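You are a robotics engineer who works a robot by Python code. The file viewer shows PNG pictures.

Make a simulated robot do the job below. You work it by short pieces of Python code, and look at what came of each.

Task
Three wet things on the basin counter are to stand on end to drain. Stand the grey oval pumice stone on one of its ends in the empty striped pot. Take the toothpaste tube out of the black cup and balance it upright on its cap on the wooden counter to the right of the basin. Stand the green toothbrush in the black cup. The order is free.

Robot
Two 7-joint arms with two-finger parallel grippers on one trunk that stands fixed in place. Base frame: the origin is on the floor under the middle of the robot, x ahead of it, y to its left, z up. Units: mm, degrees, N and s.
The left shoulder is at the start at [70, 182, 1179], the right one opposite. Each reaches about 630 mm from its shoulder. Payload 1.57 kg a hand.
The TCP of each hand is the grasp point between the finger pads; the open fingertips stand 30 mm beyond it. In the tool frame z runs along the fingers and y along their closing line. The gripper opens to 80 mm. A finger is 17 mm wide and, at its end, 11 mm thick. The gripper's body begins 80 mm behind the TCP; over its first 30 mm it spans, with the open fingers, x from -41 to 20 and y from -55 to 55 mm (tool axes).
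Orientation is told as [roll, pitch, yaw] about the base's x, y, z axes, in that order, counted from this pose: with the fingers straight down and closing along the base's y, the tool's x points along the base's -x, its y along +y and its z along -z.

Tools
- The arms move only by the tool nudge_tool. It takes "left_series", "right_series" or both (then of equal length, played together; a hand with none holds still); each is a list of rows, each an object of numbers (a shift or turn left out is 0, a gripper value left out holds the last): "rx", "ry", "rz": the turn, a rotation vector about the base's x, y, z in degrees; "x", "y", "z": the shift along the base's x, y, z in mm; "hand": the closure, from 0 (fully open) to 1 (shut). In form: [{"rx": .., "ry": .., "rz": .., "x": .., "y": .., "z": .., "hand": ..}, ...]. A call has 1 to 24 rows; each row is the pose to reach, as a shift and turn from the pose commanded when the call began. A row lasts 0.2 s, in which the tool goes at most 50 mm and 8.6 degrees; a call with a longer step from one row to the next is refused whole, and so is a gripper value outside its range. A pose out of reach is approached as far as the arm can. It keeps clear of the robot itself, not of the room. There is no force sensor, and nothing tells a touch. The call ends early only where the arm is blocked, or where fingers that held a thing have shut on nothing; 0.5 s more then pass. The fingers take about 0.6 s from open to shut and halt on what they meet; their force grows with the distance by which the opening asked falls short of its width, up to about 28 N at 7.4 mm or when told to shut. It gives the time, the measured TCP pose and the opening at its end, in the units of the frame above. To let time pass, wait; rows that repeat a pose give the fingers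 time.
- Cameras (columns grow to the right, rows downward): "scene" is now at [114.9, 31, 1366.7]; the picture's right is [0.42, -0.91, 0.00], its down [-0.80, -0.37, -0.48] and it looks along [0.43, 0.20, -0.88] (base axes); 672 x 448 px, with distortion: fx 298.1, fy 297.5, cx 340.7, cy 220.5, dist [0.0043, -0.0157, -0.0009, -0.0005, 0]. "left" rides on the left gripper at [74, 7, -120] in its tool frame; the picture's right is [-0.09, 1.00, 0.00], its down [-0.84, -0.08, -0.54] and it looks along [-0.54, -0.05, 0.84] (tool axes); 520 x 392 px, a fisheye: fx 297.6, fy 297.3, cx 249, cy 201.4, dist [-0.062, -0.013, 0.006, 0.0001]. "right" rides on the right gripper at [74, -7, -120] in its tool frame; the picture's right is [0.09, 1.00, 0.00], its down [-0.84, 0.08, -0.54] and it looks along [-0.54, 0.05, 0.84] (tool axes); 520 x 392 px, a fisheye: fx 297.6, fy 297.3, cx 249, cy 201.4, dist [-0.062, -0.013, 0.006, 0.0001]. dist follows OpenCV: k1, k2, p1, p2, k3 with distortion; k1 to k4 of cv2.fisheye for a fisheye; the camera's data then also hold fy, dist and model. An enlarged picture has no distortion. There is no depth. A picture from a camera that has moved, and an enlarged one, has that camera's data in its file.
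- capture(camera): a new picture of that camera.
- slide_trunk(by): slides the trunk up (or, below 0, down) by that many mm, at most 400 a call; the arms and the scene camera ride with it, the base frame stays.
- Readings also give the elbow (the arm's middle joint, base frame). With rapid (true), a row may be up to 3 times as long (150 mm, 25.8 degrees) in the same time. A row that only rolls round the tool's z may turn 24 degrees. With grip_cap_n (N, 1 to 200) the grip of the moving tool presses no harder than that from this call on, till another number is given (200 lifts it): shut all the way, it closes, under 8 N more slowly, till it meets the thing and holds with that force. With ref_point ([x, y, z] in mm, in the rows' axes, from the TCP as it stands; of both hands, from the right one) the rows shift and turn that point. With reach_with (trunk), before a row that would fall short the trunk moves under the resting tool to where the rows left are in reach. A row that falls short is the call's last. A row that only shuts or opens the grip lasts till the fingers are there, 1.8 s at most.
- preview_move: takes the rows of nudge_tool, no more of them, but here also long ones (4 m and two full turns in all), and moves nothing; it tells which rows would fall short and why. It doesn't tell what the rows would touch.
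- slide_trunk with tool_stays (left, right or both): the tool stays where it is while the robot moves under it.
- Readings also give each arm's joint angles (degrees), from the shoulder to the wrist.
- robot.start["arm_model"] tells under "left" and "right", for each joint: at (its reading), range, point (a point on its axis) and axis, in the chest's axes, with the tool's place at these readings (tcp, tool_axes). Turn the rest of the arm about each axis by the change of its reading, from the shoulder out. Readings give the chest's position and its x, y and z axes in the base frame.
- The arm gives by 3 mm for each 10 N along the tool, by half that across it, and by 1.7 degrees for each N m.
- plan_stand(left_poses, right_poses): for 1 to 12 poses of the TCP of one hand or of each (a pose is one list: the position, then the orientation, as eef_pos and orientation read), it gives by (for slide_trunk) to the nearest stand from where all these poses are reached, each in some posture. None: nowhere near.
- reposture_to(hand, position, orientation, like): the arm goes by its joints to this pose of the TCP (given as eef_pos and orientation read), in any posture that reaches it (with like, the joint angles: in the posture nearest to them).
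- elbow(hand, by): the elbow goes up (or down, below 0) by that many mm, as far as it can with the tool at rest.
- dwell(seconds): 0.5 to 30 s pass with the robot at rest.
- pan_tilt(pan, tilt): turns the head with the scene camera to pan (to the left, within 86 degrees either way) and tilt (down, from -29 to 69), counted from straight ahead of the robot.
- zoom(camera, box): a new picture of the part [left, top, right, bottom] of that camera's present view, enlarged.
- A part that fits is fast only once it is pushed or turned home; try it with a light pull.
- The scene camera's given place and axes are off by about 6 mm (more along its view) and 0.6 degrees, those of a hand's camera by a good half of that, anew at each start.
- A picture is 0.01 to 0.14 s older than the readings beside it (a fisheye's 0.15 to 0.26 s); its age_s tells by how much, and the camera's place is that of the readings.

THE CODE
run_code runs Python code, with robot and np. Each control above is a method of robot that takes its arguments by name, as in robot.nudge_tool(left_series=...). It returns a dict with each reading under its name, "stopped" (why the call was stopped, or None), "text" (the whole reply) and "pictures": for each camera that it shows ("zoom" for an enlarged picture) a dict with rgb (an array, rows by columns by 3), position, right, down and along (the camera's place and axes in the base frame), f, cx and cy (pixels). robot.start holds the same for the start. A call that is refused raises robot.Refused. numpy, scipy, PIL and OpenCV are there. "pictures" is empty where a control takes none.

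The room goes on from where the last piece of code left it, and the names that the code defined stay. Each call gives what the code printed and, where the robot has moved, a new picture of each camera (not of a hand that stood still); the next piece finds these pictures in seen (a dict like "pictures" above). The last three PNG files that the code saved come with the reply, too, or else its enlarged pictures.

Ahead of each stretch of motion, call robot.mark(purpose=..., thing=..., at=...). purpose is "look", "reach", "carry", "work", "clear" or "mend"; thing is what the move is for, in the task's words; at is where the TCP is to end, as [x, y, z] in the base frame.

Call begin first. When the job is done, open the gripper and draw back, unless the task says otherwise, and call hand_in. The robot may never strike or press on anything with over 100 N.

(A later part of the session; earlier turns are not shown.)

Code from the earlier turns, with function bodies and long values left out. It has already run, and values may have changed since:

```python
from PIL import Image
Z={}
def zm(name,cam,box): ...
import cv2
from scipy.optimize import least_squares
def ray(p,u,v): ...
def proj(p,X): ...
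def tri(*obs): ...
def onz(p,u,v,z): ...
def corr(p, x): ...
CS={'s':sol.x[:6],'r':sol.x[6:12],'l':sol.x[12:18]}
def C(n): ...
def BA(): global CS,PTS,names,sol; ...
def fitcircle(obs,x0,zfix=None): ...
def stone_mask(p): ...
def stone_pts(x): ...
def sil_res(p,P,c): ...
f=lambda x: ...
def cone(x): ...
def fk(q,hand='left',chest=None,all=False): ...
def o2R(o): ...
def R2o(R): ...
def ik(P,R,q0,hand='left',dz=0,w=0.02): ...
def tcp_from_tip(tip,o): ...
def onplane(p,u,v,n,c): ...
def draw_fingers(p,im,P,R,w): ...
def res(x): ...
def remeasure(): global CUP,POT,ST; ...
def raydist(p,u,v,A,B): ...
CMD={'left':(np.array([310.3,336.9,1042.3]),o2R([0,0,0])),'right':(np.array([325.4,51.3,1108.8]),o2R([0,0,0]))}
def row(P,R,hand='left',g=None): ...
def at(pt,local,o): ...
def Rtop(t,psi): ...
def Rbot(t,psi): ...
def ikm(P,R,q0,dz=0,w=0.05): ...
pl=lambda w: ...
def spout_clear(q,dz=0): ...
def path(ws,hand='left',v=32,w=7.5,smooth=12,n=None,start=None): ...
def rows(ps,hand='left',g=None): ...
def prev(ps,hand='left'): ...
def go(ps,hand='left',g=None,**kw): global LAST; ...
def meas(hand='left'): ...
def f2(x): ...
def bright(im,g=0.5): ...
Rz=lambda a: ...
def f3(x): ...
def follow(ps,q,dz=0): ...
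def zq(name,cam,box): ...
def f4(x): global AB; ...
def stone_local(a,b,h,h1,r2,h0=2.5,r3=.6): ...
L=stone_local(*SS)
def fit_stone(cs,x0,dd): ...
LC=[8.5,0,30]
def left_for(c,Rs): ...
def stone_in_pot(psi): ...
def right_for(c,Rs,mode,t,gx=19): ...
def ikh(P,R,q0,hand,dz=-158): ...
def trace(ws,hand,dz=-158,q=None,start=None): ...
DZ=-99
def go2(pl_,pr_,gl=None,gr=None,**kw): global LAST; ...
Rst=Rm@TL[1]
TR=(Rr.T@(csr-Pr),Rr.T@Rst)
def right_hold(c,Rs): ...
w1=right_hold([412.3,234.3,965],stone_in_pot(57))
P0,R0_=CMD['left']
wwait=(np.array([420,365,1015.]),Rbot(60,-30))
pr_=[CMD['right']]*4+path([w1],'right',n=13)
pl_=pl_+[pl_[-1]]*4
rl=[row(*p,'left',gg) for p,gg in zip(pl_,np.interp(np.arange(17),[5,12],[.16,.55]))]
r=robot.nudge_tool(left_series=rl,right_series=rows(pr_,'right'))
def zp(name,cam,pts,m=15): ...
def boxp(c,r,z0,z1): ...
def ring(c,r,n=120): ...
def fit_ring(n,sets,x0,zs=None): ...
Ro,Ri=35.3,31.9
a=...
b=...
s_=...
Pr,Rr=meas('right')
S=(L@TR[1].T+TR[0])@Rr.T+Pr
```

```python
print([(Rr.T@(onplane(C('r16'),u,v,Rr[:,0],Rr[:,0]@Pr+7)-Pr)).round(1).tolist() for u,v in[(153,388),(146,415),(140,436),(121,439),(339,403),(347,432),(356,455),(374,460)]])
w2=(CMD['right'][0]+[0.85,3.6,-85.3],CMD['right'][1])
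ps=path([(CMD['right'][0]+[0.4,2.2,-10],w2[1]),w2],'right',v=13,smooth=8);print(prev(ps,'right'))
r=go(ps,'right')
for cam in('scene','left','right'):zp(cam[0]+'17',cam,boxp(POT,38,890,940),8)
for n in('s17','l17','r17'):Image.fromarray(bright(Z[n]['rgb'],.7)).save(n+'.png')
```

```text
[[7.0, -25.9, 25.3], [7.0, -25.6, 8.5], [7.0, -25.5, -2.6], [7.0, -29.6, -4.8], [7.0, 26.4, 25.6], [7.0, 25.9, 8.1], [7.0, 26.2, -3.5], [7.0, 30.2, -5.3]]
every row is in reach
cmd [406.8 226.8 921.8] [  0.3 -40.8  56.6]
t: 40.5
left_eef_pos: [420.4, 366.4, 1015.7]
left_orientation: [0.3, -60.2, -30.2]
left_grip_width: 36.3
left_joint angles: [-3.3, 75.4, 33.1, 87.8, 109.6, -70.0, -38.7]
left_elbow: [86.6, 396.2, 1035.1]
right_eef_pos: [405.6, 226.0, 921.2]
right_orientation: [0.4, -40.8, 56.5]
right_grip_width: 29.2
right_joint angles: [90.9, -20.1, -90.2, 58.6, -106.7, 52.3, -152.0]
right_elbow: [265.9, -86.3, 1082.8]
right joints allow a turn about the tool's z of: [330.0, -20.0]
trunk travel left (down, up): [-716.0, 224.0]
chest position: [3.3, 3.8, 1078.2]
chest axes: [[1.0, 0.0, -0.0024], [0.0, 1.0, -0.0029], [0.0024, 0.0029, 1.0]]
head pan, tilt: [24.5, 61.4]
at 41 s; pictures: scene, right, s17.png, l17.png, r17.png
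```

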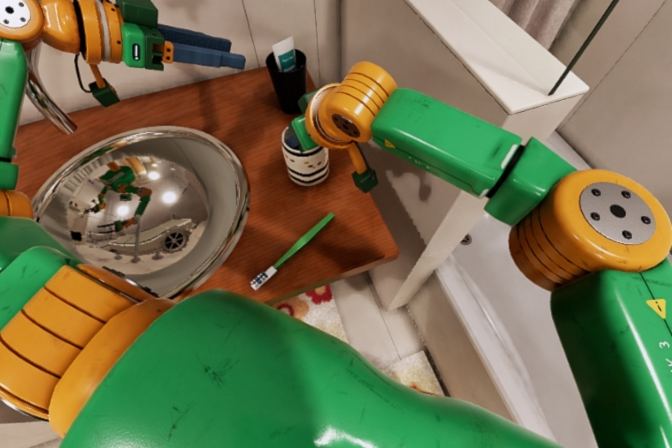

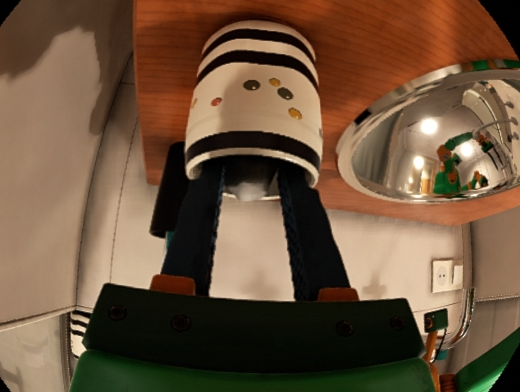

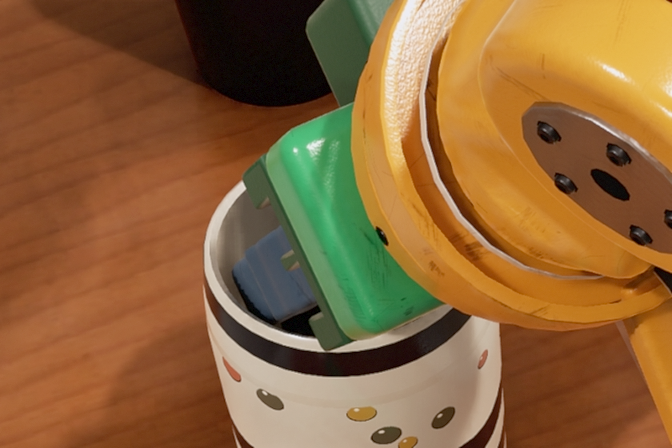

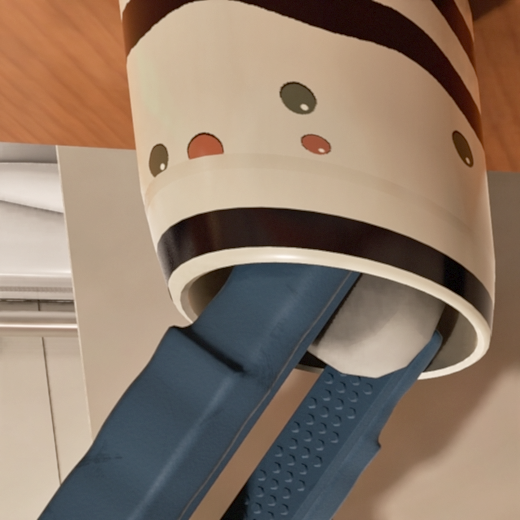

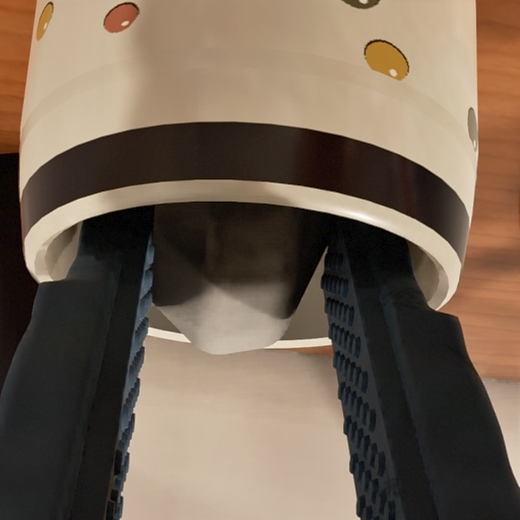

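```python
robot.mark(purpose='clear',thing='grey oval pumice stone',at=[330,60,1010])
r=go([CMD['right']],'right',g=0.585)
for cam in('scene','left','right'):zp(cam[0]+'18',cam,boxp(POT,38,890,940),8)
for n in('s18','l18','r18'):Image.fromarray(bright(Z[n]['rgb'],.7)).save(n+'.png')
```

```text
cmd [406.8 226.8 921.8] [  0.3 -40.8  56.6]
t: 41.3
left_eef_pos: [420.4, 366.4, 1015.7]
left_orientation: [0.3, -60.2, -30.2]
left_grip_width: 36.3
left_joint angles: [-3.3, 75.4, 33.1, 87.8, 109.6, -69.9, -38.7]
left_elbow: [86.6, 396.2, 1035.1]
right_eef_pos: [405.8, 225.7, 920.8]
right_orientation: [0.5, -40.7, 56.6]
right_grip_width: 33.4
right_joint angles: [90.8, -20.2, -90.2, 58.4, -106.6, 52.4, -152.2]
right_elbow: [265.9, -86.3, 1082.8]
right joints allow a turn about the tool's z of: [330.0, -20.0]
trunk travel left (down, up): [-716.0, 224.0]
chest position: [3.3, 3.8, 1078.2]
chest axes: [[1.0, 0.0, -0.0024], [0.0, 1.0, -0.0029], [0.0024, 0.0029, 1.0]]
head pan, tilt: [24.5, 61.4]
at 41 s; pictures: scene, right, s18.png, l18.png, r18.png
```

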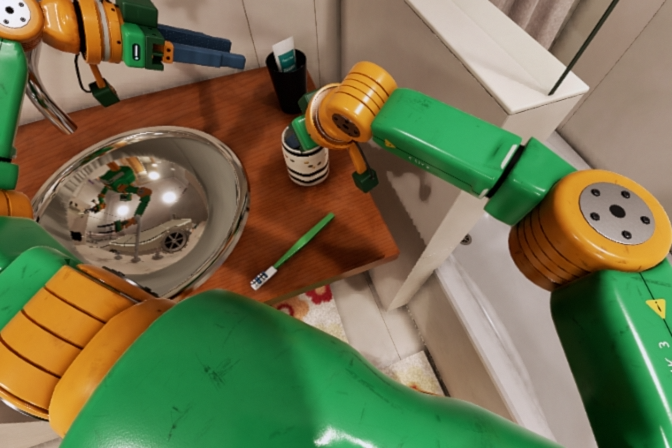

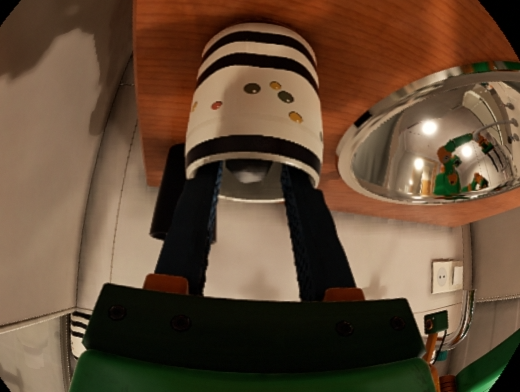

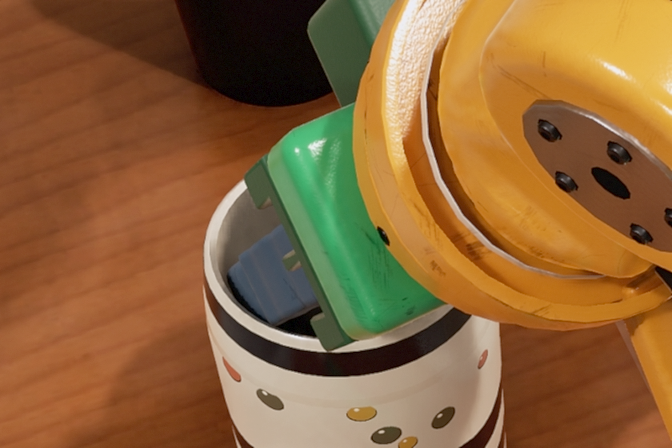

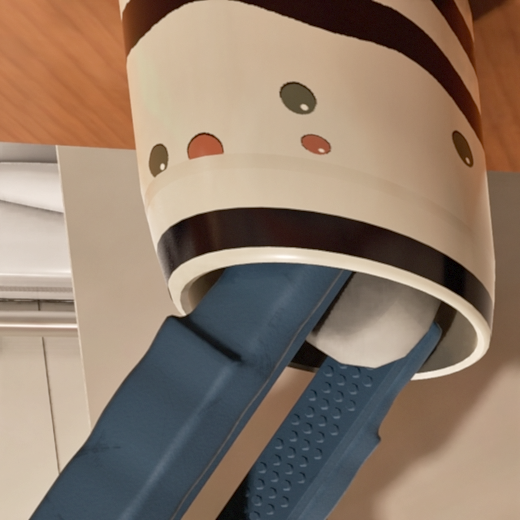

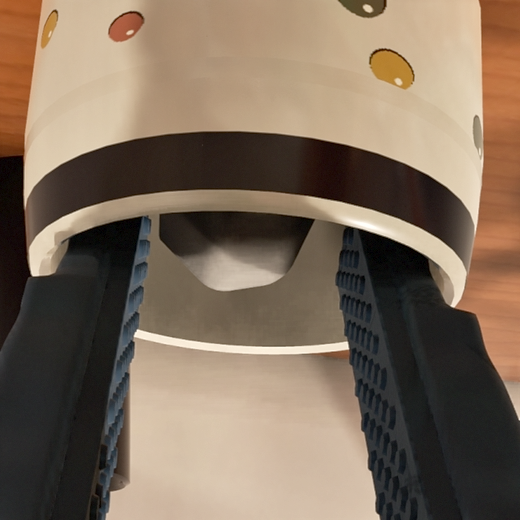

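```python
for cam in('left','right'):zp(cam[0]+'19',cam,boxp(POT,38,890,940),8)
for n in('l19','r19'):Image.fromarray(bright(Z[n]['rgb'],.7)).save(n+'.png')
zp('l19_tu','left',boxp(CUP,40,910,958),8)
print(proj(C('l19_tu'),[PTS[k] for k in('tubeL','tubeR','labL')]))
```

```text
[[236.43 372.38]
 [218.07 422.76]
 [210.96 280.29]]
at 41 s; pictures: l19.png, r19.png, l19_tu.png
```

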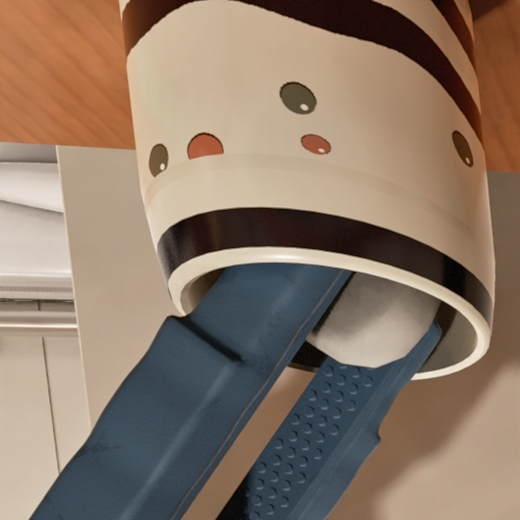

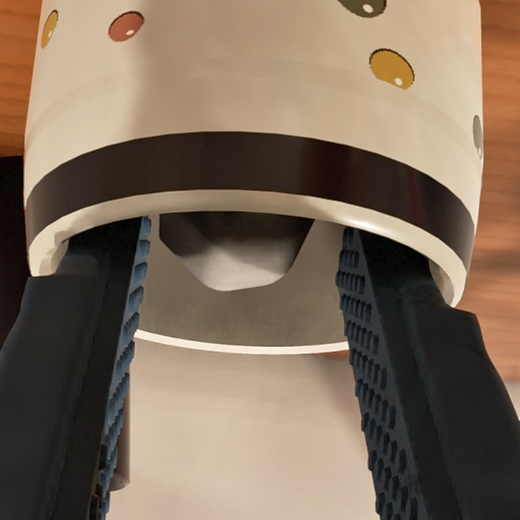

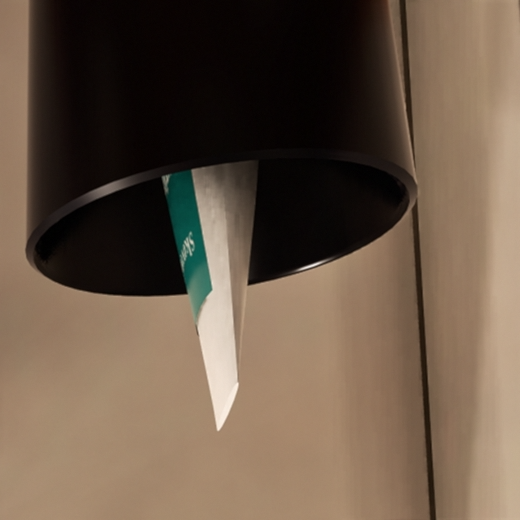

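```python
Pc,Rc=CMD['right'];wpark=(np.array([303,70,1065.]),Rbot(30,55))
pr_=path([(Pc-12*Rc[:,2]+[0,0,20],Rc)],'right',n=4)[:3]
pr_=[(Pc-d*.4*Rc[:,2]+[0,0,d*.7],Rc) for d in(4,12,24,40)]
pr_+=path([wpark],'right',start=pr_[-1],n=9)[1:]
TC=np.array([564.3,350.8]);TY=-24.9
Rt=Rbot(60,TY);wt=at([*TC,931],LC,Rt);wtp=(wt[0]-48*Rt[:,2],Rt)
pl_=path([wtp],n=len(pr_))
print([p[0].round().tolist() for p in pr_])
print(robot.preview_move(left_series=rows(pl_+[wt,(wt[0]+[0,0,120],Rt)]),right_series=rows(pr_+[wpark]*2,'right'))['text'])
trace([wpark],'right',DZ);trace([wtp,wt,(wt[0]+[0,0,120],Rt)],'left',DZ);
```

```text
[[406.0, 226.0, 926.0], [405.0, 224.0, 934.0], [403.0, 222.0, 946.0], [401.0, 218.0, 962.0], [387.0, 196.0, 977.0], [372.0, 174.0, 993.0], [357.0, 152.0, 1008.0], [343.0, 130.0, 1023.0], [328.0, 108.0, 1039.0], [316.0, 89.0, 1052.0], [307.0, 76.0, 1061.0], [303.0, 70.0, 1065.0]]
every row is in reach
     [ 115.   12.  -69.  106.  -79.   85. -134.] 0.0 elbow,wrist [[266.0, -206.0, 1180.0], [243.0, -16.0, 1247.0]] cam [ 225.  -41. 1131.]
     [ 46.  62. -13.  64.  95. -66. -44.] 0.1 elbow,wrist [[165.0, 375.0, 1021.0], [342.0, 454.0, 1082.0]] cam [370. 441. 966.]
     [ 55.  52. -19.  52.  89. -64. -49.] 0.0 elbow,wrist [[200.0, 353.0, 1017.0], [380.0, 437.0, 1058.0]] cam [408. 423. 942.]
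     [ 85.  49. -26.  41.  80. -79. -43.] 0.0 elbow,wrist [[224.0, 344.0, 1087.0], [380.0, 437.0, 1178.0]] cam [ 408.  423. 1062.]
at 41 s; pictures: scene
```

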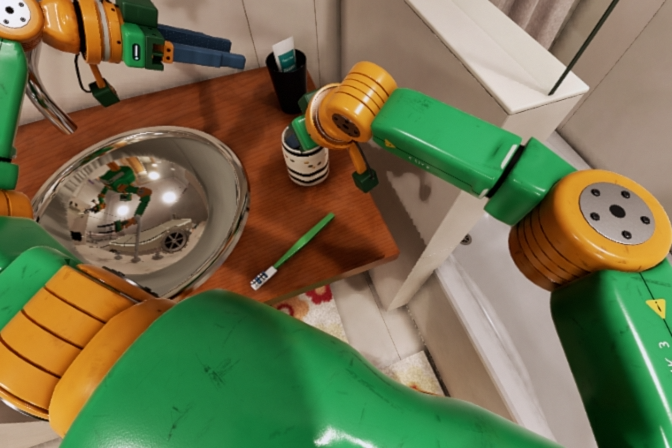

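```python
robot.mark(purpose='reach',thing='toothpaste tube',at=[float(v) for v in wt[0]])
rr=[row(*p,'right',gg) for p,gg in zip(pr_,np.interp(np.arange(12),[4,10],[.585,0]))]
r=robot.nudge_tool(left_series=rows(pl_,g=(.55,.64)),right_series=rr);LAST=r;CMD['left']=pl_[-1];CMD['right']=pr_[-1];print(wtp[0]);print(r['text'])
zp('l20_tu','left',boxp(CUP,40,910,958),8);zp('s20','scene',boxp(POT,38,870,915),8);zp('r20','right',boxp(POT,38,870,915),8)
print(proj(C('l20_tu'),[PTS[k] for k in('tubeL','tubeR','labL')]))
```

```text
[506.88 377.45 977.36]
t: 44.2
left_eef_pos: [508.2, 378.3, 978.0]
left_orientation: [-0.8, -60.1, -24.5]
left_grip_width: 30.3
left_joint angles: [50.3, 64.3, -20.7, 61.7, 100.3, -64.1, -45.9]
left_elbow: [159.3, 376.7, 1031.5]
right_eef_pos: [301.8, 68.6, 1064.5]
right_orientation: [0.1, -30.1, 55.1]
right_grip_width: 79.7
right_joint angles: [115.1, 12.6, -68.6, 106.1, -79.6, 85.7, -134.4]
right_elbow: [264.6, -207.7, 1177.0]
left joints allow a turn about the tool's z of: [120.0, -220.0]
right joints allow a turn about the tool's z of: [350.0, -30.0]
trunk travel left (down, up): [-716.0, 224.0]
chest position: [1.8, 2.3, 1078.4]
chest axes: [[1.0, 0.0, -0.0025], [0.0, 1.0, -0.002], [0.0025, 0.002, 1.0]]
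head pan, tilt: [24.5, 61.4]
[[230.82 389.82]
 [248.13 416.09]
 [206.22 274.88]]
at 44 s; pictures: scene, right, left, l20_tu.png, s20.png, r20.png
```

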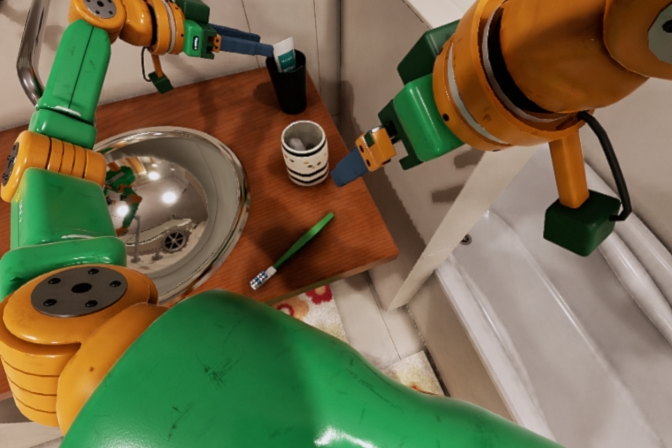

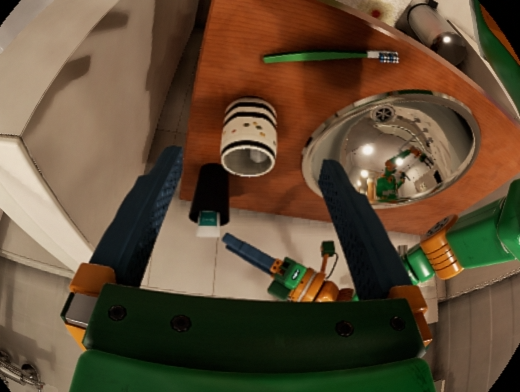

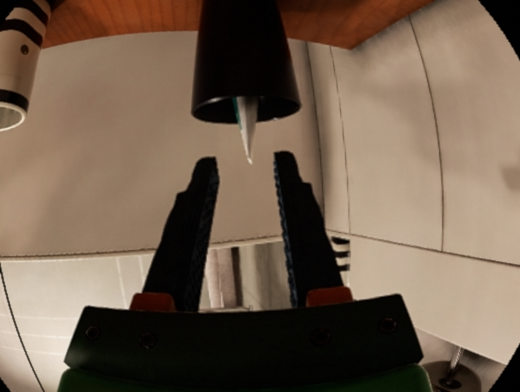

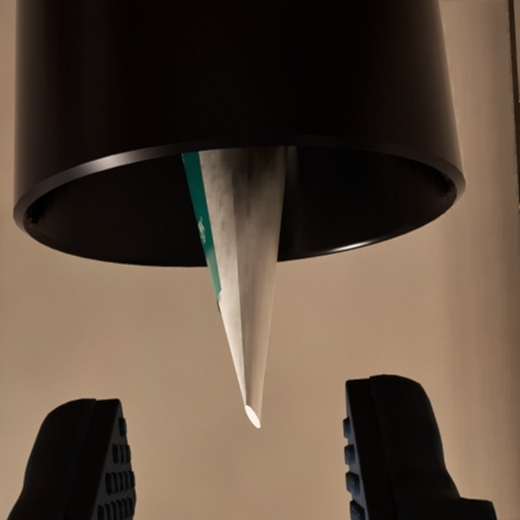

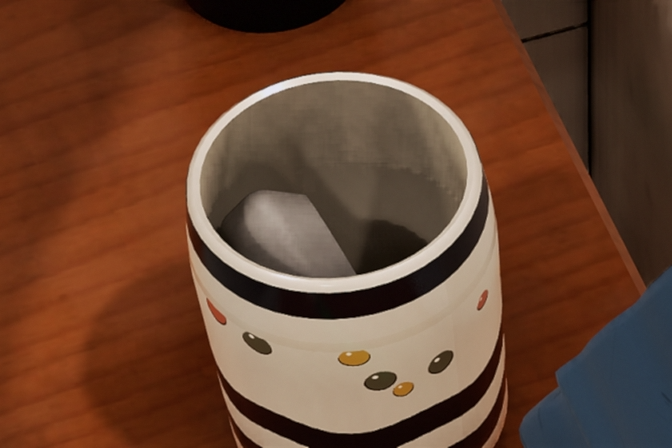

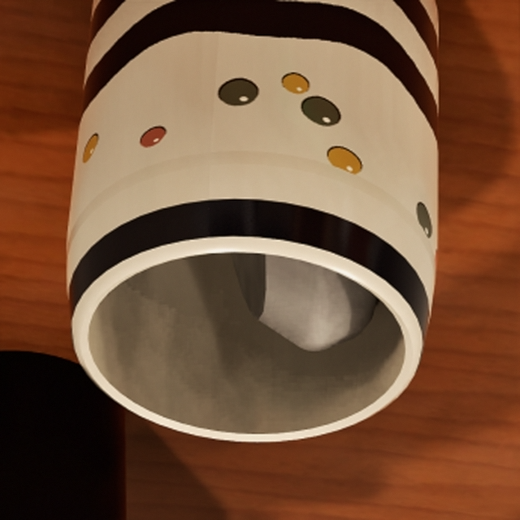

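```python
Pm,Rm=meas();p=C('l20_tu')
pts=[]
for k,(u,v) in(('tubeL',(247,405)),('tubeR',(259,429))):
    o,d=ray(p,u,v);pts.append(o+d*np.linalg.norm(PTS[k]-o))
pts=np.array(pts);print(pts,(pts-Pm)@Rm)
fm=[Rm.T@(onplane(p,u,v,Rm[:,2],Rm[:,2]@Pm+30)-Pm) for u,v in((121,399),(346,380))];print(fm)
lat=((pts.mean(0)-Pm)@Rm)[1]-(fm[0][1]+fm[1][1])/2;print('lateral',lat)
wt2=(wt[0]+lat*Rt[:,1],Rt)
ps=path([wt2],v=14);r=go(ps,g=(.64,.72))
zp('l21_tu','left',boxp(CUP,40,910,958),8);zp('r21_tu','right',boxp(CUP,40,910,968),8);zp('s21_tu','scene',boxp(CUP,40,910,968),8)
```

```text
[[544.94 362.35 955.66]
 [586.06 342.79 955.59]] [[ -0.59   1.36  45.84]
 [-23.23   1.16  85.34]]
[array([  8.82, -15.38,  30.  ]), array([ 8.93, 16.23, 30.  ])]
lateral 0.8324725131407846
cmd [544.9 360.7 953.4] [ -0.  -60.  -24.9]
t: 45.9
left_eef_pos: [546.1, 360.0, 952.0]
left_orientation: [-0.1, -59.8, -25.0]
left_grip_width: 23.3
left_joint angles: [58.2, 53.6, -25.0, 49.9, 93.8, -61.9, -50.6]
left_elbow: [195.6, 352.8, 1022.8]
right_eef_pos: [301.7, 68.7, 1064.3]
right_orientation: [0.0, -29.9, 55.1]
right_grip_width: 79.7
right_joint angles: [115.1, 12.5, -68.6, 106.0, -79.5, 85.7, -134.4]
right_elbow: [265.2, -209.1, 1178.8]
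left joints allow a turn about the tool's z of: [120.0, -220.0]
trunk travel left (down, up): [-716.0, 224.0]
chest position: [2.0, 2.1, 1078.4]
chest axes: [[1.0, 0.0, -0.0027], [0.0, 1.0, -0.0018], [0.0027, 0.0018, 1.0]]
head pan, tilt: [24.5, 61.4]
at 46 s; pictures: scene, left, l21_tu.png, r21_tu.png, s21_tu.png
```

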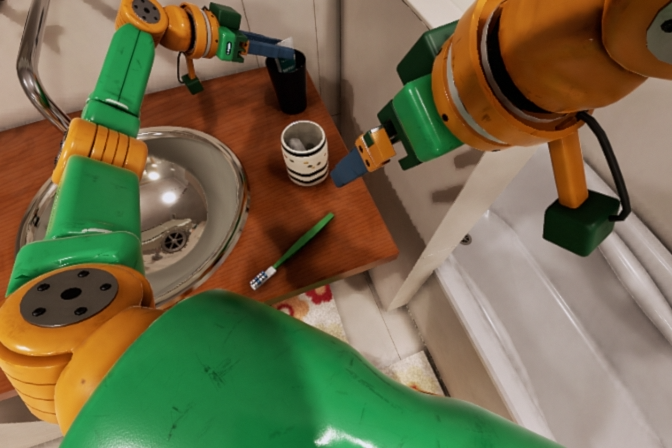

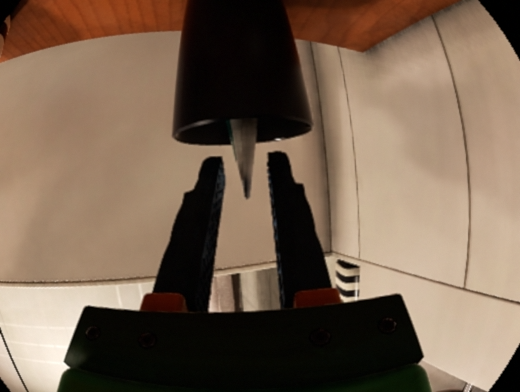

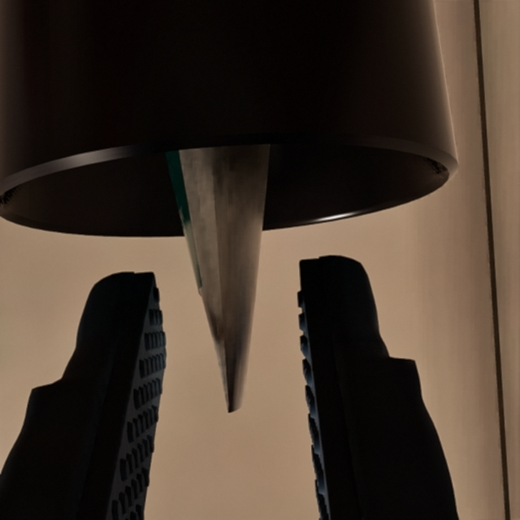

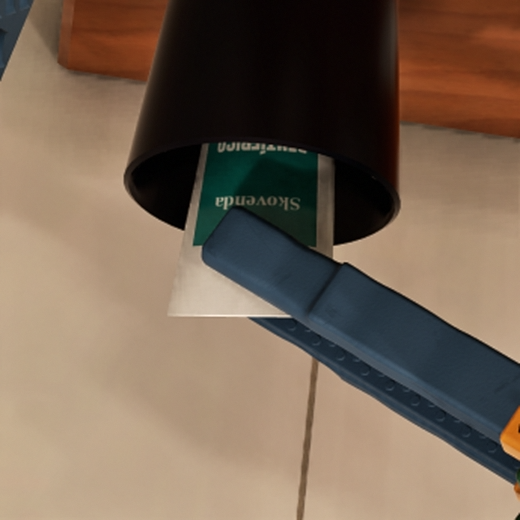

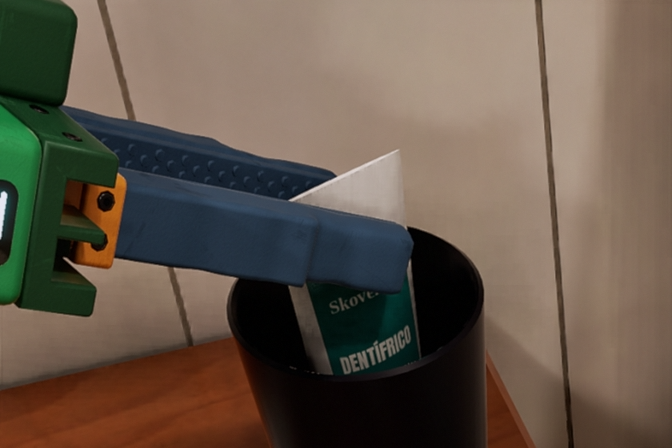

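```python
w=(CMD['left'][0]-.3*Rt[:,1],Rt)
r=go([w,w],g=1.0,grip_cap_n=12)
zp('l22_tu','left',boxp(CUP,40,910,958),8);zp('r22_tu','right',boxp(CUP,40,910,968),8)
GRASP=meas()
```

```text
cmd [544.8 360.4 953.4] [  0.  -60.  -24.9]
t: 47.2
left_eef_pos: [546.1, 360.4, 952.5]
left_orientation: [-0.1, -60.0, -25.1]
left_grip_width: 8.6
left_joint angles: [58.4, 53.4, -24.9, 49.4, 93.9, -62.0, -51.0]
left_elbow: [196.8, 351.8, 1022.0]
right_eef_pos: [301.5, 68.6, 1064.4]
right_orientation: [0.0, -29.9, 55.1]
right_grip_width: 79.7
right_joint angles: [115.1, 12.5, -68.6, 106.0, -79.6, 85.7, -134.4]
right_elbow: [263.1, -208.5, 1178.5]
left joints allow a turn about the tool's z of: [120.0, -220.0]
trunk travel left (down, up): [-716.0, 224.0]
chest position: [1.6, 2.0, 1078.4]
chest axes: [[1.0, 0.0001, -0.0023], [-0.0001, 1.0, -0.0017], [0.0023, 0.0017, 1.0]]
head pan, tilt: [24.5, 61.4]
at 47 s; pictures: scene, left, l22_tu.png, r22_tu.png
```

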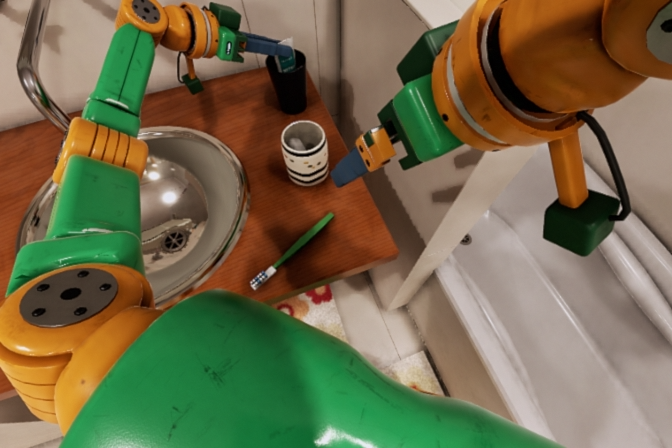

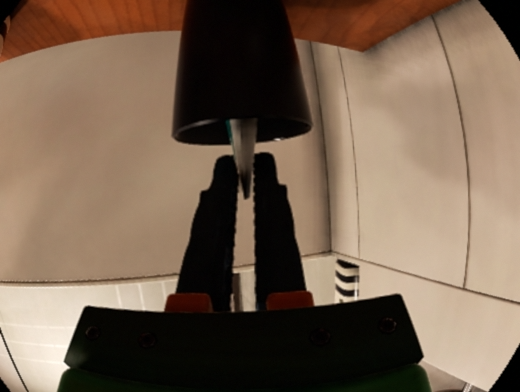

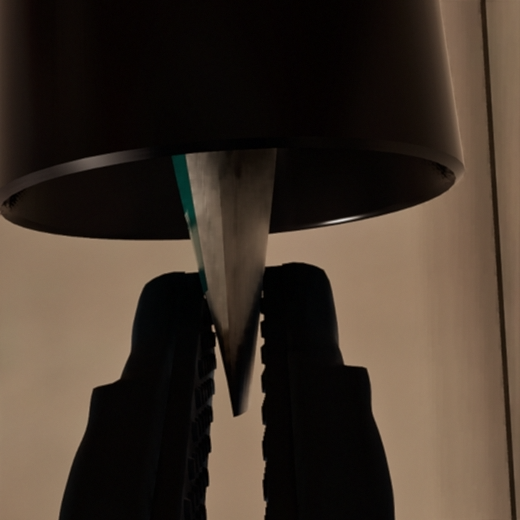

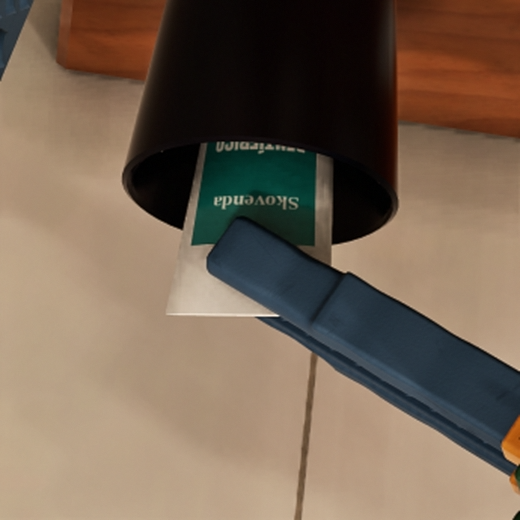

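```python
TS=np.array([448.,343.]);dT=np.r_[TS-TC,0]
P0=CMD['left'][0]
wset=(P0+dT+[0,0,-4],Rt)
q=trace([(P0+[0,0,122],Rt),(P0+dT*.6+[0,0,122],Rt),wset],'left',DZ);print('spout',spout_clear(q,DZ))
wout=(wset[0]+[-20,9,45],Rt);q=trace([wout],'left',DZ,q,wset);print('spout',spout_clear(q,DZ))
for dz in(0,50):
  for tp in(20,30):
    print(dz,tp)
    st=(wout[0]+[0,0,dz-DZ],Rt);wb=at([232,191.5,816],[0,0,25],Rbot(tp,-18.5))
    wm=at([340,240,1030],[0,0,25],Rbot(50,0)@Rz(90));wm2=at([340,240,1030],[0,0,25],Rbot(50,0)@Rz(-90))
    wu=at([553,341,1070],[0,0,25],Rtop(90-tp,40));wd=at([553,341,942],[0,0,25],Rtop(90-tp,40))
    q1=trace([(wb[0]+[0,0,60],wb[1]),wb,(wb[0]+[0,0,60],wb[1])],'left',dz,q,st)
    for m in(wm,wm2):print('  roll');trace([m,wu,wd],'left',dz,q1,(wb[0]+[0,0,60],wb[1]))
```

```text
[ 87.  50. -32.  40.  84. -78. -43.] 0.0 elbow,wrist [[222.0, 345.0, 1091.0], [380.0, 437.0, 1180.0]] cam [ 408.  424. 1064.]
     [ 64.  72. -23.  77.  98. -74. -26.] 0.0 elbow,wrist [[149.0, 390.0, 1064.0], [310.0, 432.0, 1180.0]] cam [ 338.  419. 1064.]
     [ 43. 100. -57.  98. 148. -29. -63.] 0.0 elbow,wrist [[68.0, 403.0, 1102.0], [263.0, 429.0, 1054.0]] cam [292. 416. 938.]
spout 38.33199370473041
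     [ 45. 108. -53.  99. 150. -35. -59.] 0.0 elbow,wrist [[46.0, 398.0, 1125.0], [243.0, 438.0, 1099.0]] cam [272. 425. 983.]
spout 37.405696780852836
0 20
     [ -1.  87. -31. 141.  61. -56.  36.] 47.3 elbow,wrist [[91.0, 402.0, 1153.0], [213.0, 256.0, 1084.0]] cam [108. 233. 988.]
     [-25.  67. -26. 141.  24. -62.  42.] 46.0 elbow,wrist [[51.0, 383.0, 1086.0], [167.0, 227.0, 1027.0]] cam [108. 233. 928.]
     [-17.  83. -14. 141.  61. -59.  34.] 47.3 elbow,wrist [[85.0, 401.0, 1143.0], [213.0, 256.0, 1084.0]] cam [108. 233. 988.]
  roll
     [ 22. 127. -30. 141.  86. -24. -46.] 64.4 elbow,wrist [[46.0, 366.0, 1298.0], [215.0, 296.0, 1211.0]] cam [ 225.  325. 1126.]
     [-61. 144.  38.  97.  37. -73. -60.] 47.8 elbow,wrist [[243.0, 302.0, 1253.0], [384.0, 199.0, 1151.0]] cam [ 467.  269. 1201.]
     [-63. 144.  19. 100.  25. -55. -38.] 54.7 elbow,wrist [[244.0, 307.0, 1241.0], [355.0, 245.0, 1084.0]] cam [ 467.  269. 1073.]
  roll
     [  8. 144. -29. 141.  84.  -3. 142.] 54.1 elbow,wrist [[69.0, 322.0, 1349.0], [215.0, 295.0, 1211.0]] cam [ 225.  155. 1126.]
     [ 167.  144. -144.  118.   55.  -38.  169.] 163.0 elbow,wrist [[53.0, 324.0, 1009.0], [230.0, 371.0, 1096.0]] cam [ 467.  269. 1201.]
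     [ 167.  144. -144.  108.   60.  -47.  169.] 175.7 elbow,wrist [[53.0, 324.0, 1009.0], [232.0, 394.0, 1073.0]] cam [ 467.  269. 1073.]
0 30
     [-39. 110. -37. 141. 133.  31. -53.] 49.9 elbow,wrist [[127.0, 394.0, 1216.0], [134.0, 291.0, 1042.0]] cam [ 91. 239. 963.]
     [  25.   82. -100.  141.  161.   50.  -95.] 48.1 elbow,wrist [[92.0, 398.0, 1129.0], [120.0, 237.0, 1009.0]] cam [ 91. 239. 903.]
     [-36. 109. -39. 141. 135.  29. -56.] 49.9 elbow,wrist [[121.0, 396.0, 1214.0], [134.0, 291.0, 1042.0]] cam [ 91. 239. 963.]
  roll
     [  8. 144. -29. 141.  84.  -3. -38.] 68.6 elbow,wrist [[69.0, 322.0, 1349.0], [215.0, 296.0, 1211.0]] cam [ 225.  325. 1126.]
     [-55. 144.  38.  92.  53. -65. -72.] 46.4 elbow,wrist [[235.0, 302.0, 1268.0], [397.0, 210.0, 1188.0]] cam [ 486.  285. 1219.]
     [-63. 144.  22.  96.  36. -49. -48.] 39.3 elbow,wrist [[244.0, 306.0, 1242.0], [371.0, 245.0, 1096.0]] cam [ 486.  285. 1091.]
  roll
     [  8. 144. -29. 141.  85.  -3. 140.] 56.7 elbow,wrist [[69.0, 322.0, 1349.0], [215.0, 295.0, 1211.0]] cam [ 225.  155. 1126.]
     [ 57. -20.  36.  95. -43. -70. 169.] 50.6 elbow,wrist [[259.0, 123.0, 1079.0], [385.0, 233.0, 1192.0]] cam [ 486.  285. 1219.]
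     [ 41. -20.  44.  86. -31. -46. 169.] 26.0 elbow,wrist [[223.0, 125.0, 1029.0], [384.0, 244.0, 1062.0]] cam [ 486.  285. 1091.]
50 20
     [-63. 136.  -9. 141. 161.  35. -48.] 29.7 elbow,wrist [[221.0, 339.0, 1279.0], [179.0, 257.0, 1098.0]] cam [108. 233. 988.]
     [  63.   64. -144.  131.  161.   54.  -76.] 46.3 elbow,wrist [[160.0, 375.0, 1162.0], [131.0, 229.0, 1025.0]] cam [108. 233. 928.]
     [  68.   78. -144.  141.  161.   51.  -87.] 36.4 elbow,wrist [[121.0, 395.0, 1189.0], [125.0, 238.0, 1061.0]] cam [108. 233. 988.]
  roll
     [-22. 144. -36. 141. 124.  36. -90.] 59.7 elbow,wrist [[154.0, 324.0, 1377.0], [199.0, 308.0, 1180.0]] cam [ 225.  325. 1126.]
     [ -53.  144.   -4.   99.  161.   44. -169.] 94.0 elbow,wrist [[227.0, 315.0, 1315.0], [335.0, 322.0, 1144.0]] cam [ 467.  269. 1201.]
     [ -63.  144.   -2.   96.  161.   37. -169.] 107.6 elbow,wrist [[240.0, 314.0, 1288.0], [329.0, 323.0, 1106.0]] cam [ 467.  269. 1073.]
  roll
     [ -8. 130. -38. 141. 142.  22.  64.] 53.0 elbow,wrist [[109.0, 361.0, 1354.0], [200.0, 308.0, 1180.0]] cam [ 225.  155. 1126.]
     [-63. 126.  17. 105. 161.  59. 153.] 85.0 elbow,wrist [[203.0, 357.0, 1270.0], [317.0, 298.0, 1113.0]] cam [ 467.  269. 1201.]
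     [-63. 136.   4. 100. 161.  42. 169.] 108.7 elbow,wrist [[223.0, 337.0, 1279.0], [316.0, 319.0, 1100.0]] cam [ 467.  269. 1073.]
50 30
     [ -1.  84. -73. 141. 161.  45. -97.] 20.7 elbow,wrist [[79.0, 400.0, 1185.0], [120.0, 245.0, 1061.0]] cam [ 91. 239. 963.]
     [  36.   71. -116.  130.  157.   53.  -86.] 15.3 elbow,wrist [[118.0, 385.0, 1149.0], [120.0, 229.0, 1019.0]] cam [ 91. 239. 903.]
     [  28.   84. -103.  141.  160.   46.  -94.] 18.0 elbow,wrist [[89.0, 400.0, 1188.0], [121.0, 245.0, 1062.0]] cam [ 91. 239. 963.]
  roll
     [-22. 144. -36. 141. 124.  36. -90.] 57.8 elbow,wrist [[154.0, 324.0, 1377.0], [199.0, 308.0, 1180.0]] cam [ 225.  325. 1126.]
     [ -47.  144.   -4.   94.  161.   24. -169.] 89.0 elbow,wrist [[217.0, 315.0, 1331.0], [352.0, 332.0, 1181.0]] cam [ 486.  285. 1219.]
     [ -63.  144.   -1.   91.  161.   28. -169.] 93.9 elbow,wrist [[240.0, 313.0, 1288.0], [343.0, 326.0, 1114.0]] cam [ 486.  285. 1091.]
  roll
     [ -7. 129. -38. 141. 144.  22.  62.] 53.0 elbow,wrist [[106.0, 363.0, 1352.0], [200.0, 308.0, 1180.0]] cam [ 225.  155. 1126.]
     [-51. 136.   2.  99. 161.  38. 169.] 92.8 elbow,wrist [[210.0, 336.0, 1309.0], [335.0, 324.0, 1150.0]] cam [ 486.  285. 1219.]
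     [-63. 135.   6.  96. 161.  34. 169.] 100.7 elbow,wrist [[221.0, 339.0, 1278.0], [326.0, 326.0, 1105.0]] cam [ 486.  285. 1091.]
at 47 s; pictures: none, as the robot has not moved
```

```python
Rset=Rbot(60,-8);cpt=P0+Rt@LC
wset=at([*TS,cpt[2]],LC,Rset)
ps=path([(P0+[0,0,126],Rt),at([*(TC+(TS-TC)*.55),cpt[2]+126],LC,Rbot(60,-16)),at([*TS,cpt[2]+70],LC,Rset),(wset[0]+[0,0,12],Rset)],v=22,smooth=8)
for p in ps:
    b=p[0]+p[1]@LC-[0,0,116];print(b.round(),np.linalg.norm(b[:2]-TC).round(),end='; ')
print(len(ps),prev(ps))
robot.mark(purpose='carry',thing='toothpaste tube',at=[float(v) for v in wset[0]])
r=go(ps)
for cam in('scene','right','left'):zp(cam[0]+'23',cam,boxp(TS,25,805,975),8)
```

```text
[565. 351. 822.] 1.0; [565. 351. 836.] 1.0; [565. 351. 857.] 1.0; [565. 351. 877.] 1.0; [565. 351. 898.] 1.0; [564. 351. 919.] 0.0; [560. 351. 935.] 4.0; [545. 350. 941.] 19.0; [525. 348. 941.] 39.0; [506. 347. 939.] 59.0; [489. 346. 929.] 75.0; [475. 345. 914.] 89.0; [461. 344. 899.] 103.0; [451. 343. 882.] 113.0; [448. 343. 863.] 116.0; [448. 343. 845.] 117.0; [448. 343. 833.] 117.0; [448. 343. 827.] 117.0; 18 every row is in reach
cmd [426.5 346.  965.4] [  0. -60.  -8.]
t: 51.3
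left_eef_pos: [425.0, 346.6, 965.5]
left_orientation: [0.0, -60.2, -8.0]
left_grip_width: 8.6
left_joint angles: [40.1, 107.2, -52.9, 117.9, 73.8, -14.8, 25.1]
left_elbow: [47.6, 392.6, 1125.6]
right_eef_pos: [301.8, 68.7, 1064.3]
right_orientation: [0.0, -29.9, 55.1]
right_grip_width: 79.7
right_joint angles: [114.9, 12.6, -68.7, 106.1, -79.7, 85.6, -134.5]
right_elbow: [263.6, -208.5, 1182.0]
left joints allow a turn about the tool's z of: [360.0, -150.0]
trunk travel left (down, up): [-716.0, 224.0]
chest position: [2.4, 2.2, 1080.0]
chest axes: [[1.0, 0.0, -0.0021], [0.0, 1.0, -0.002], [0.0021, 0.002, 1.0]]
head pan, tilt: [24.5, 61.4]
at 51 s; pictures: scene, left, s23.png, r23.png, l23.png
```

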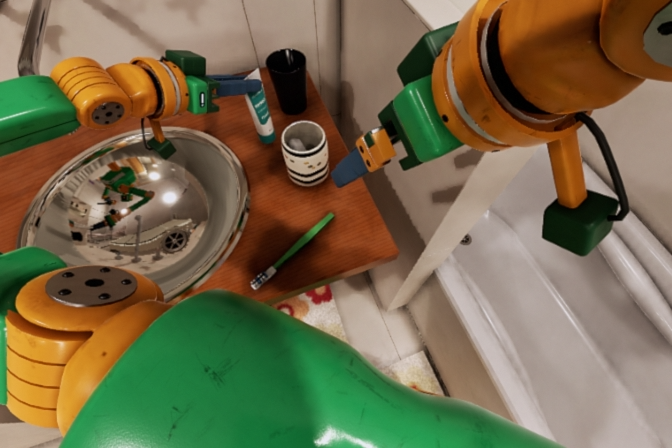

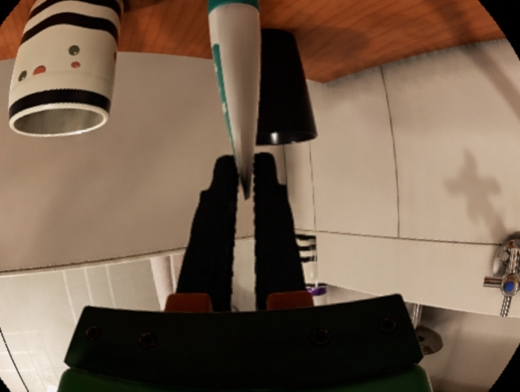

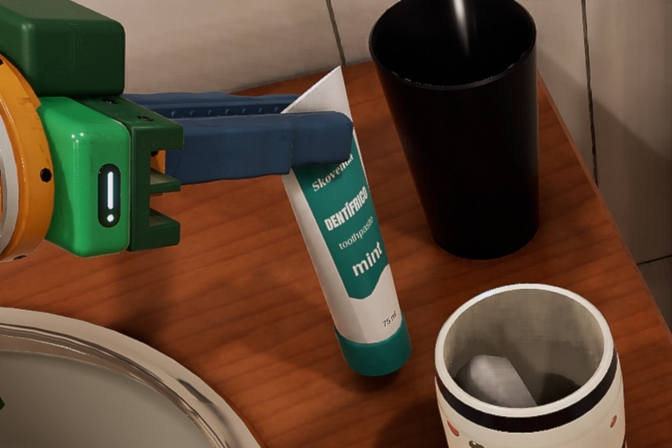

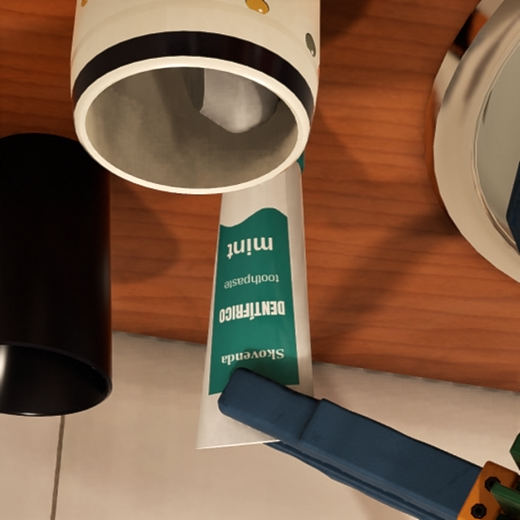

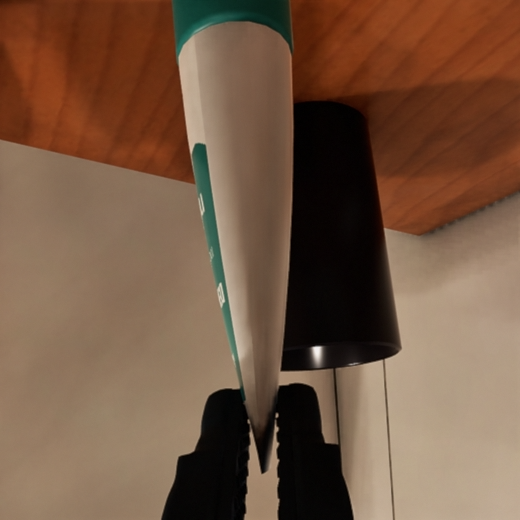

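```python
zp('s23c','scene',boxp(TS,20,805,850),4)
A,ea=tri((C('s23'),339,66),(C('r23'),197,448));B=onz(C('s23'),281,116,A[2]);print(A,ea,B,np.linalg.norm(A-B))
print('l23 near corner',tri((C('l23'),263,473),(C('s23'),281,116)))
Pm,Rm=meas();G=GRASP
top=Pm+Rm@G[1].T@(np.array([565.5,352.3,955.5])-G[0]);ax=Rm@G[1].T@[0,0,1];print('pred top',top,ax)
for n in('s23','r23','l23'):
    im=Z[n]['rgb'].copy();t0=top if n[0]=='l' else A-23*Rz(-8)[:,0]
    cv2.polylines(im,[proj(C(n),[t0,t0-[0,0,140]]).round().astype(np.int32)],False,(255,255,0),1)
    for d in(122,139):cv2.polylines(im,[proj(C(n),ring(t0-[0,0,d],15.5)).round().astype(np.int32)],True,(255,255,0),1)
    Z[n]['ov']=im
Image.fromarray(np.hstack([Z['s23']['ov'][:448,200:520],Z['r23']['ov'][20:468,100:420],Z['l23']['ov'][:448,100:420]])).save('a.png')
```

```text
[471.95 341.34 964.84] [1.3, 1.3] [435.01 344.96 964.84] 37.111436119813014
l23 near corner (array([433.92, 344.48, 966.85]), [1.1, 1.1])
pred top [445.92 344.59 968.57] [-0. -0.  1.]
at 51 s; pictures: s23c.png, a.png
```

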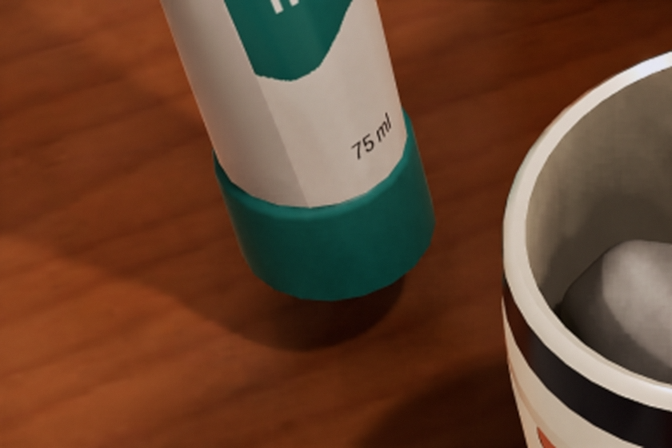

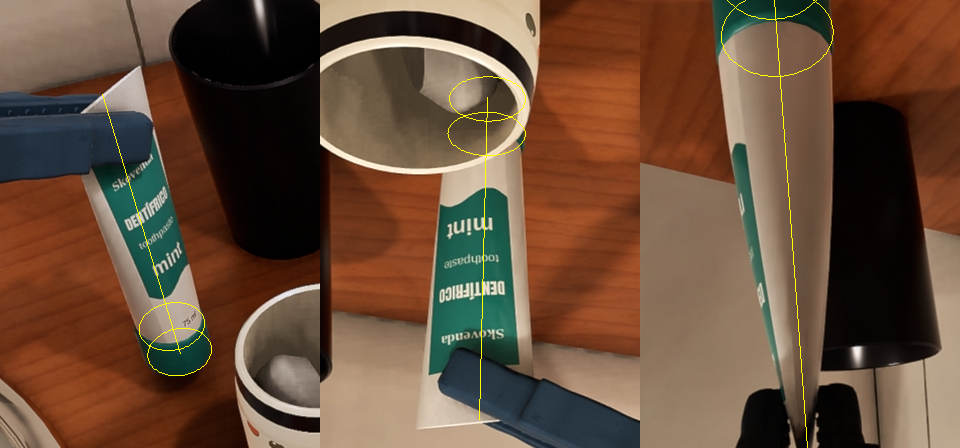

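```python
P1=CMD['left'][0]
ps=[(P1-[0,0,d],Rset) for d in(3,7,11,14,15.7,16.5)]
r=go(ps)
zp('s24c','scene',boxp(TS,20,805,850),4);zp('l24','left',boxp(TS,25,805,975),8)
```

```text
cmd [426.5 346.  948.9] [  0. -60.  -8.]
t: 52.8
left_eef_pos: [426.8, 346.9, 948.9]
left_orientation: [0.1, -60.2, -8.0]
left_grip_width: 8.6
left_joint angles: [42.2, 105.1, -58.0, 117.4, 64.9, -13.4, 31.3]
left_elbow: [51.2, 396.7, 1116.1]
right_eef_pos: [301.7, 68.7, 1064.3]
right_orientation: [0.0, -29.9, 55.1]
right_grip_width: 79.7
right_joint angles: [114.9, 12.5, -68.7, 106.1, -79.7, 85.6, -134.5]
right_elbow: [263.6, -208.5, 1182.0]
left joints allow a turn about the tool's z of: [360.0, -150.0]
trunk travel left (down, up): [-716.0, 224.0]
chest position: [2.3, 2.1, 1080.0]
chest axes: [[1.0, 0.0, -0.002], [0.0, 1.0, -0.002], [0.002, 0.002, 1.0]]
head pan, tilt: [24.5, 61.4]
at 53 s; pictures: scene, left, s24c.png, l24.png
```

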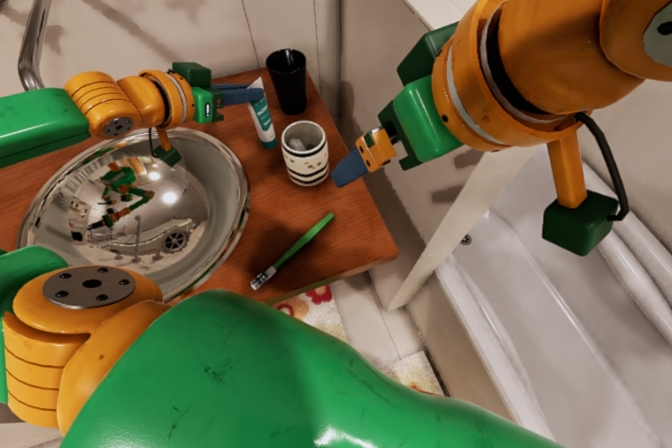

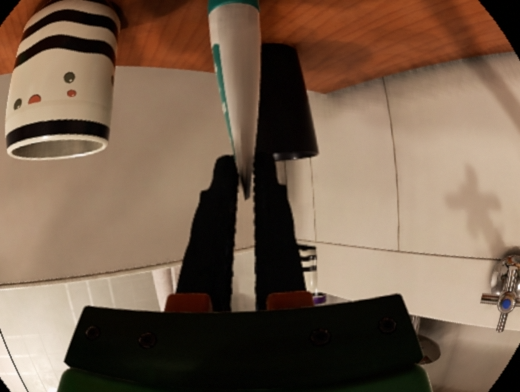

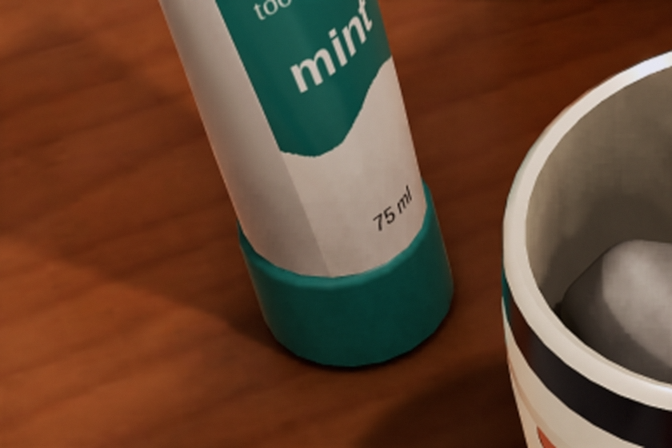

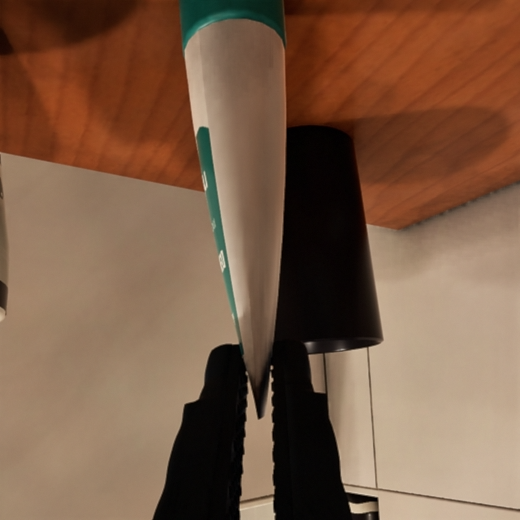

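```python
P1=CMD['left'][0];w=(P1-[0,0,1.2],Rset)
robot.mark(purpose='clear',thing='toothpaste tube',at=[426,346,1040])
r=robot.nudge_tool(left_series=[row(*w),row(*w,g=.62)]);LAST=r;CMD['left']=w;print(r['text'])
zp('s25c','scene',boxp(TS,20,805,850),4);zp('l25','left',boxp(TS,25,805,975),8)
```

```text
t: 53.5
left_eef_pos: [426.1, 345.9, 947.9]
left_orientation: [-0.2, -60.1, -8.0]
left_grip_width: 30.3
left_joint angles: [41.8, 105.0, -57.8, 117.1, 65.5, -13.2, 30.7]
left_elbow: [51.2, 396.7, 1116.1]
right_eef_pos: [301.7, 68.6, 1064.3]
right_orientation: [0.0, -29.9, 55.1]
right_grip_width: 79.7
right_joint angles: [114.9, 12.5, -68.7, 106.1, -79.7, 85.6, -134.5]
right_elbow: [263.6, -208.5, 1182.0]
left joints allow a turn about the tool's z of: [360.0, -150.0]
trunk travel left (down, up): [-716.0, 224.0]
chest position: [2.2, 1.9, 1080.0]
chest axes: [[1.0, 0.0, -0.0018], [0.0, 1.0, -0.0018], [0.0018, 0.0018, 1.0]]
head pan, tilt: [24.5, 61.4]
at 54 s; pictures: scene, left, s25c.png, l25.png
```

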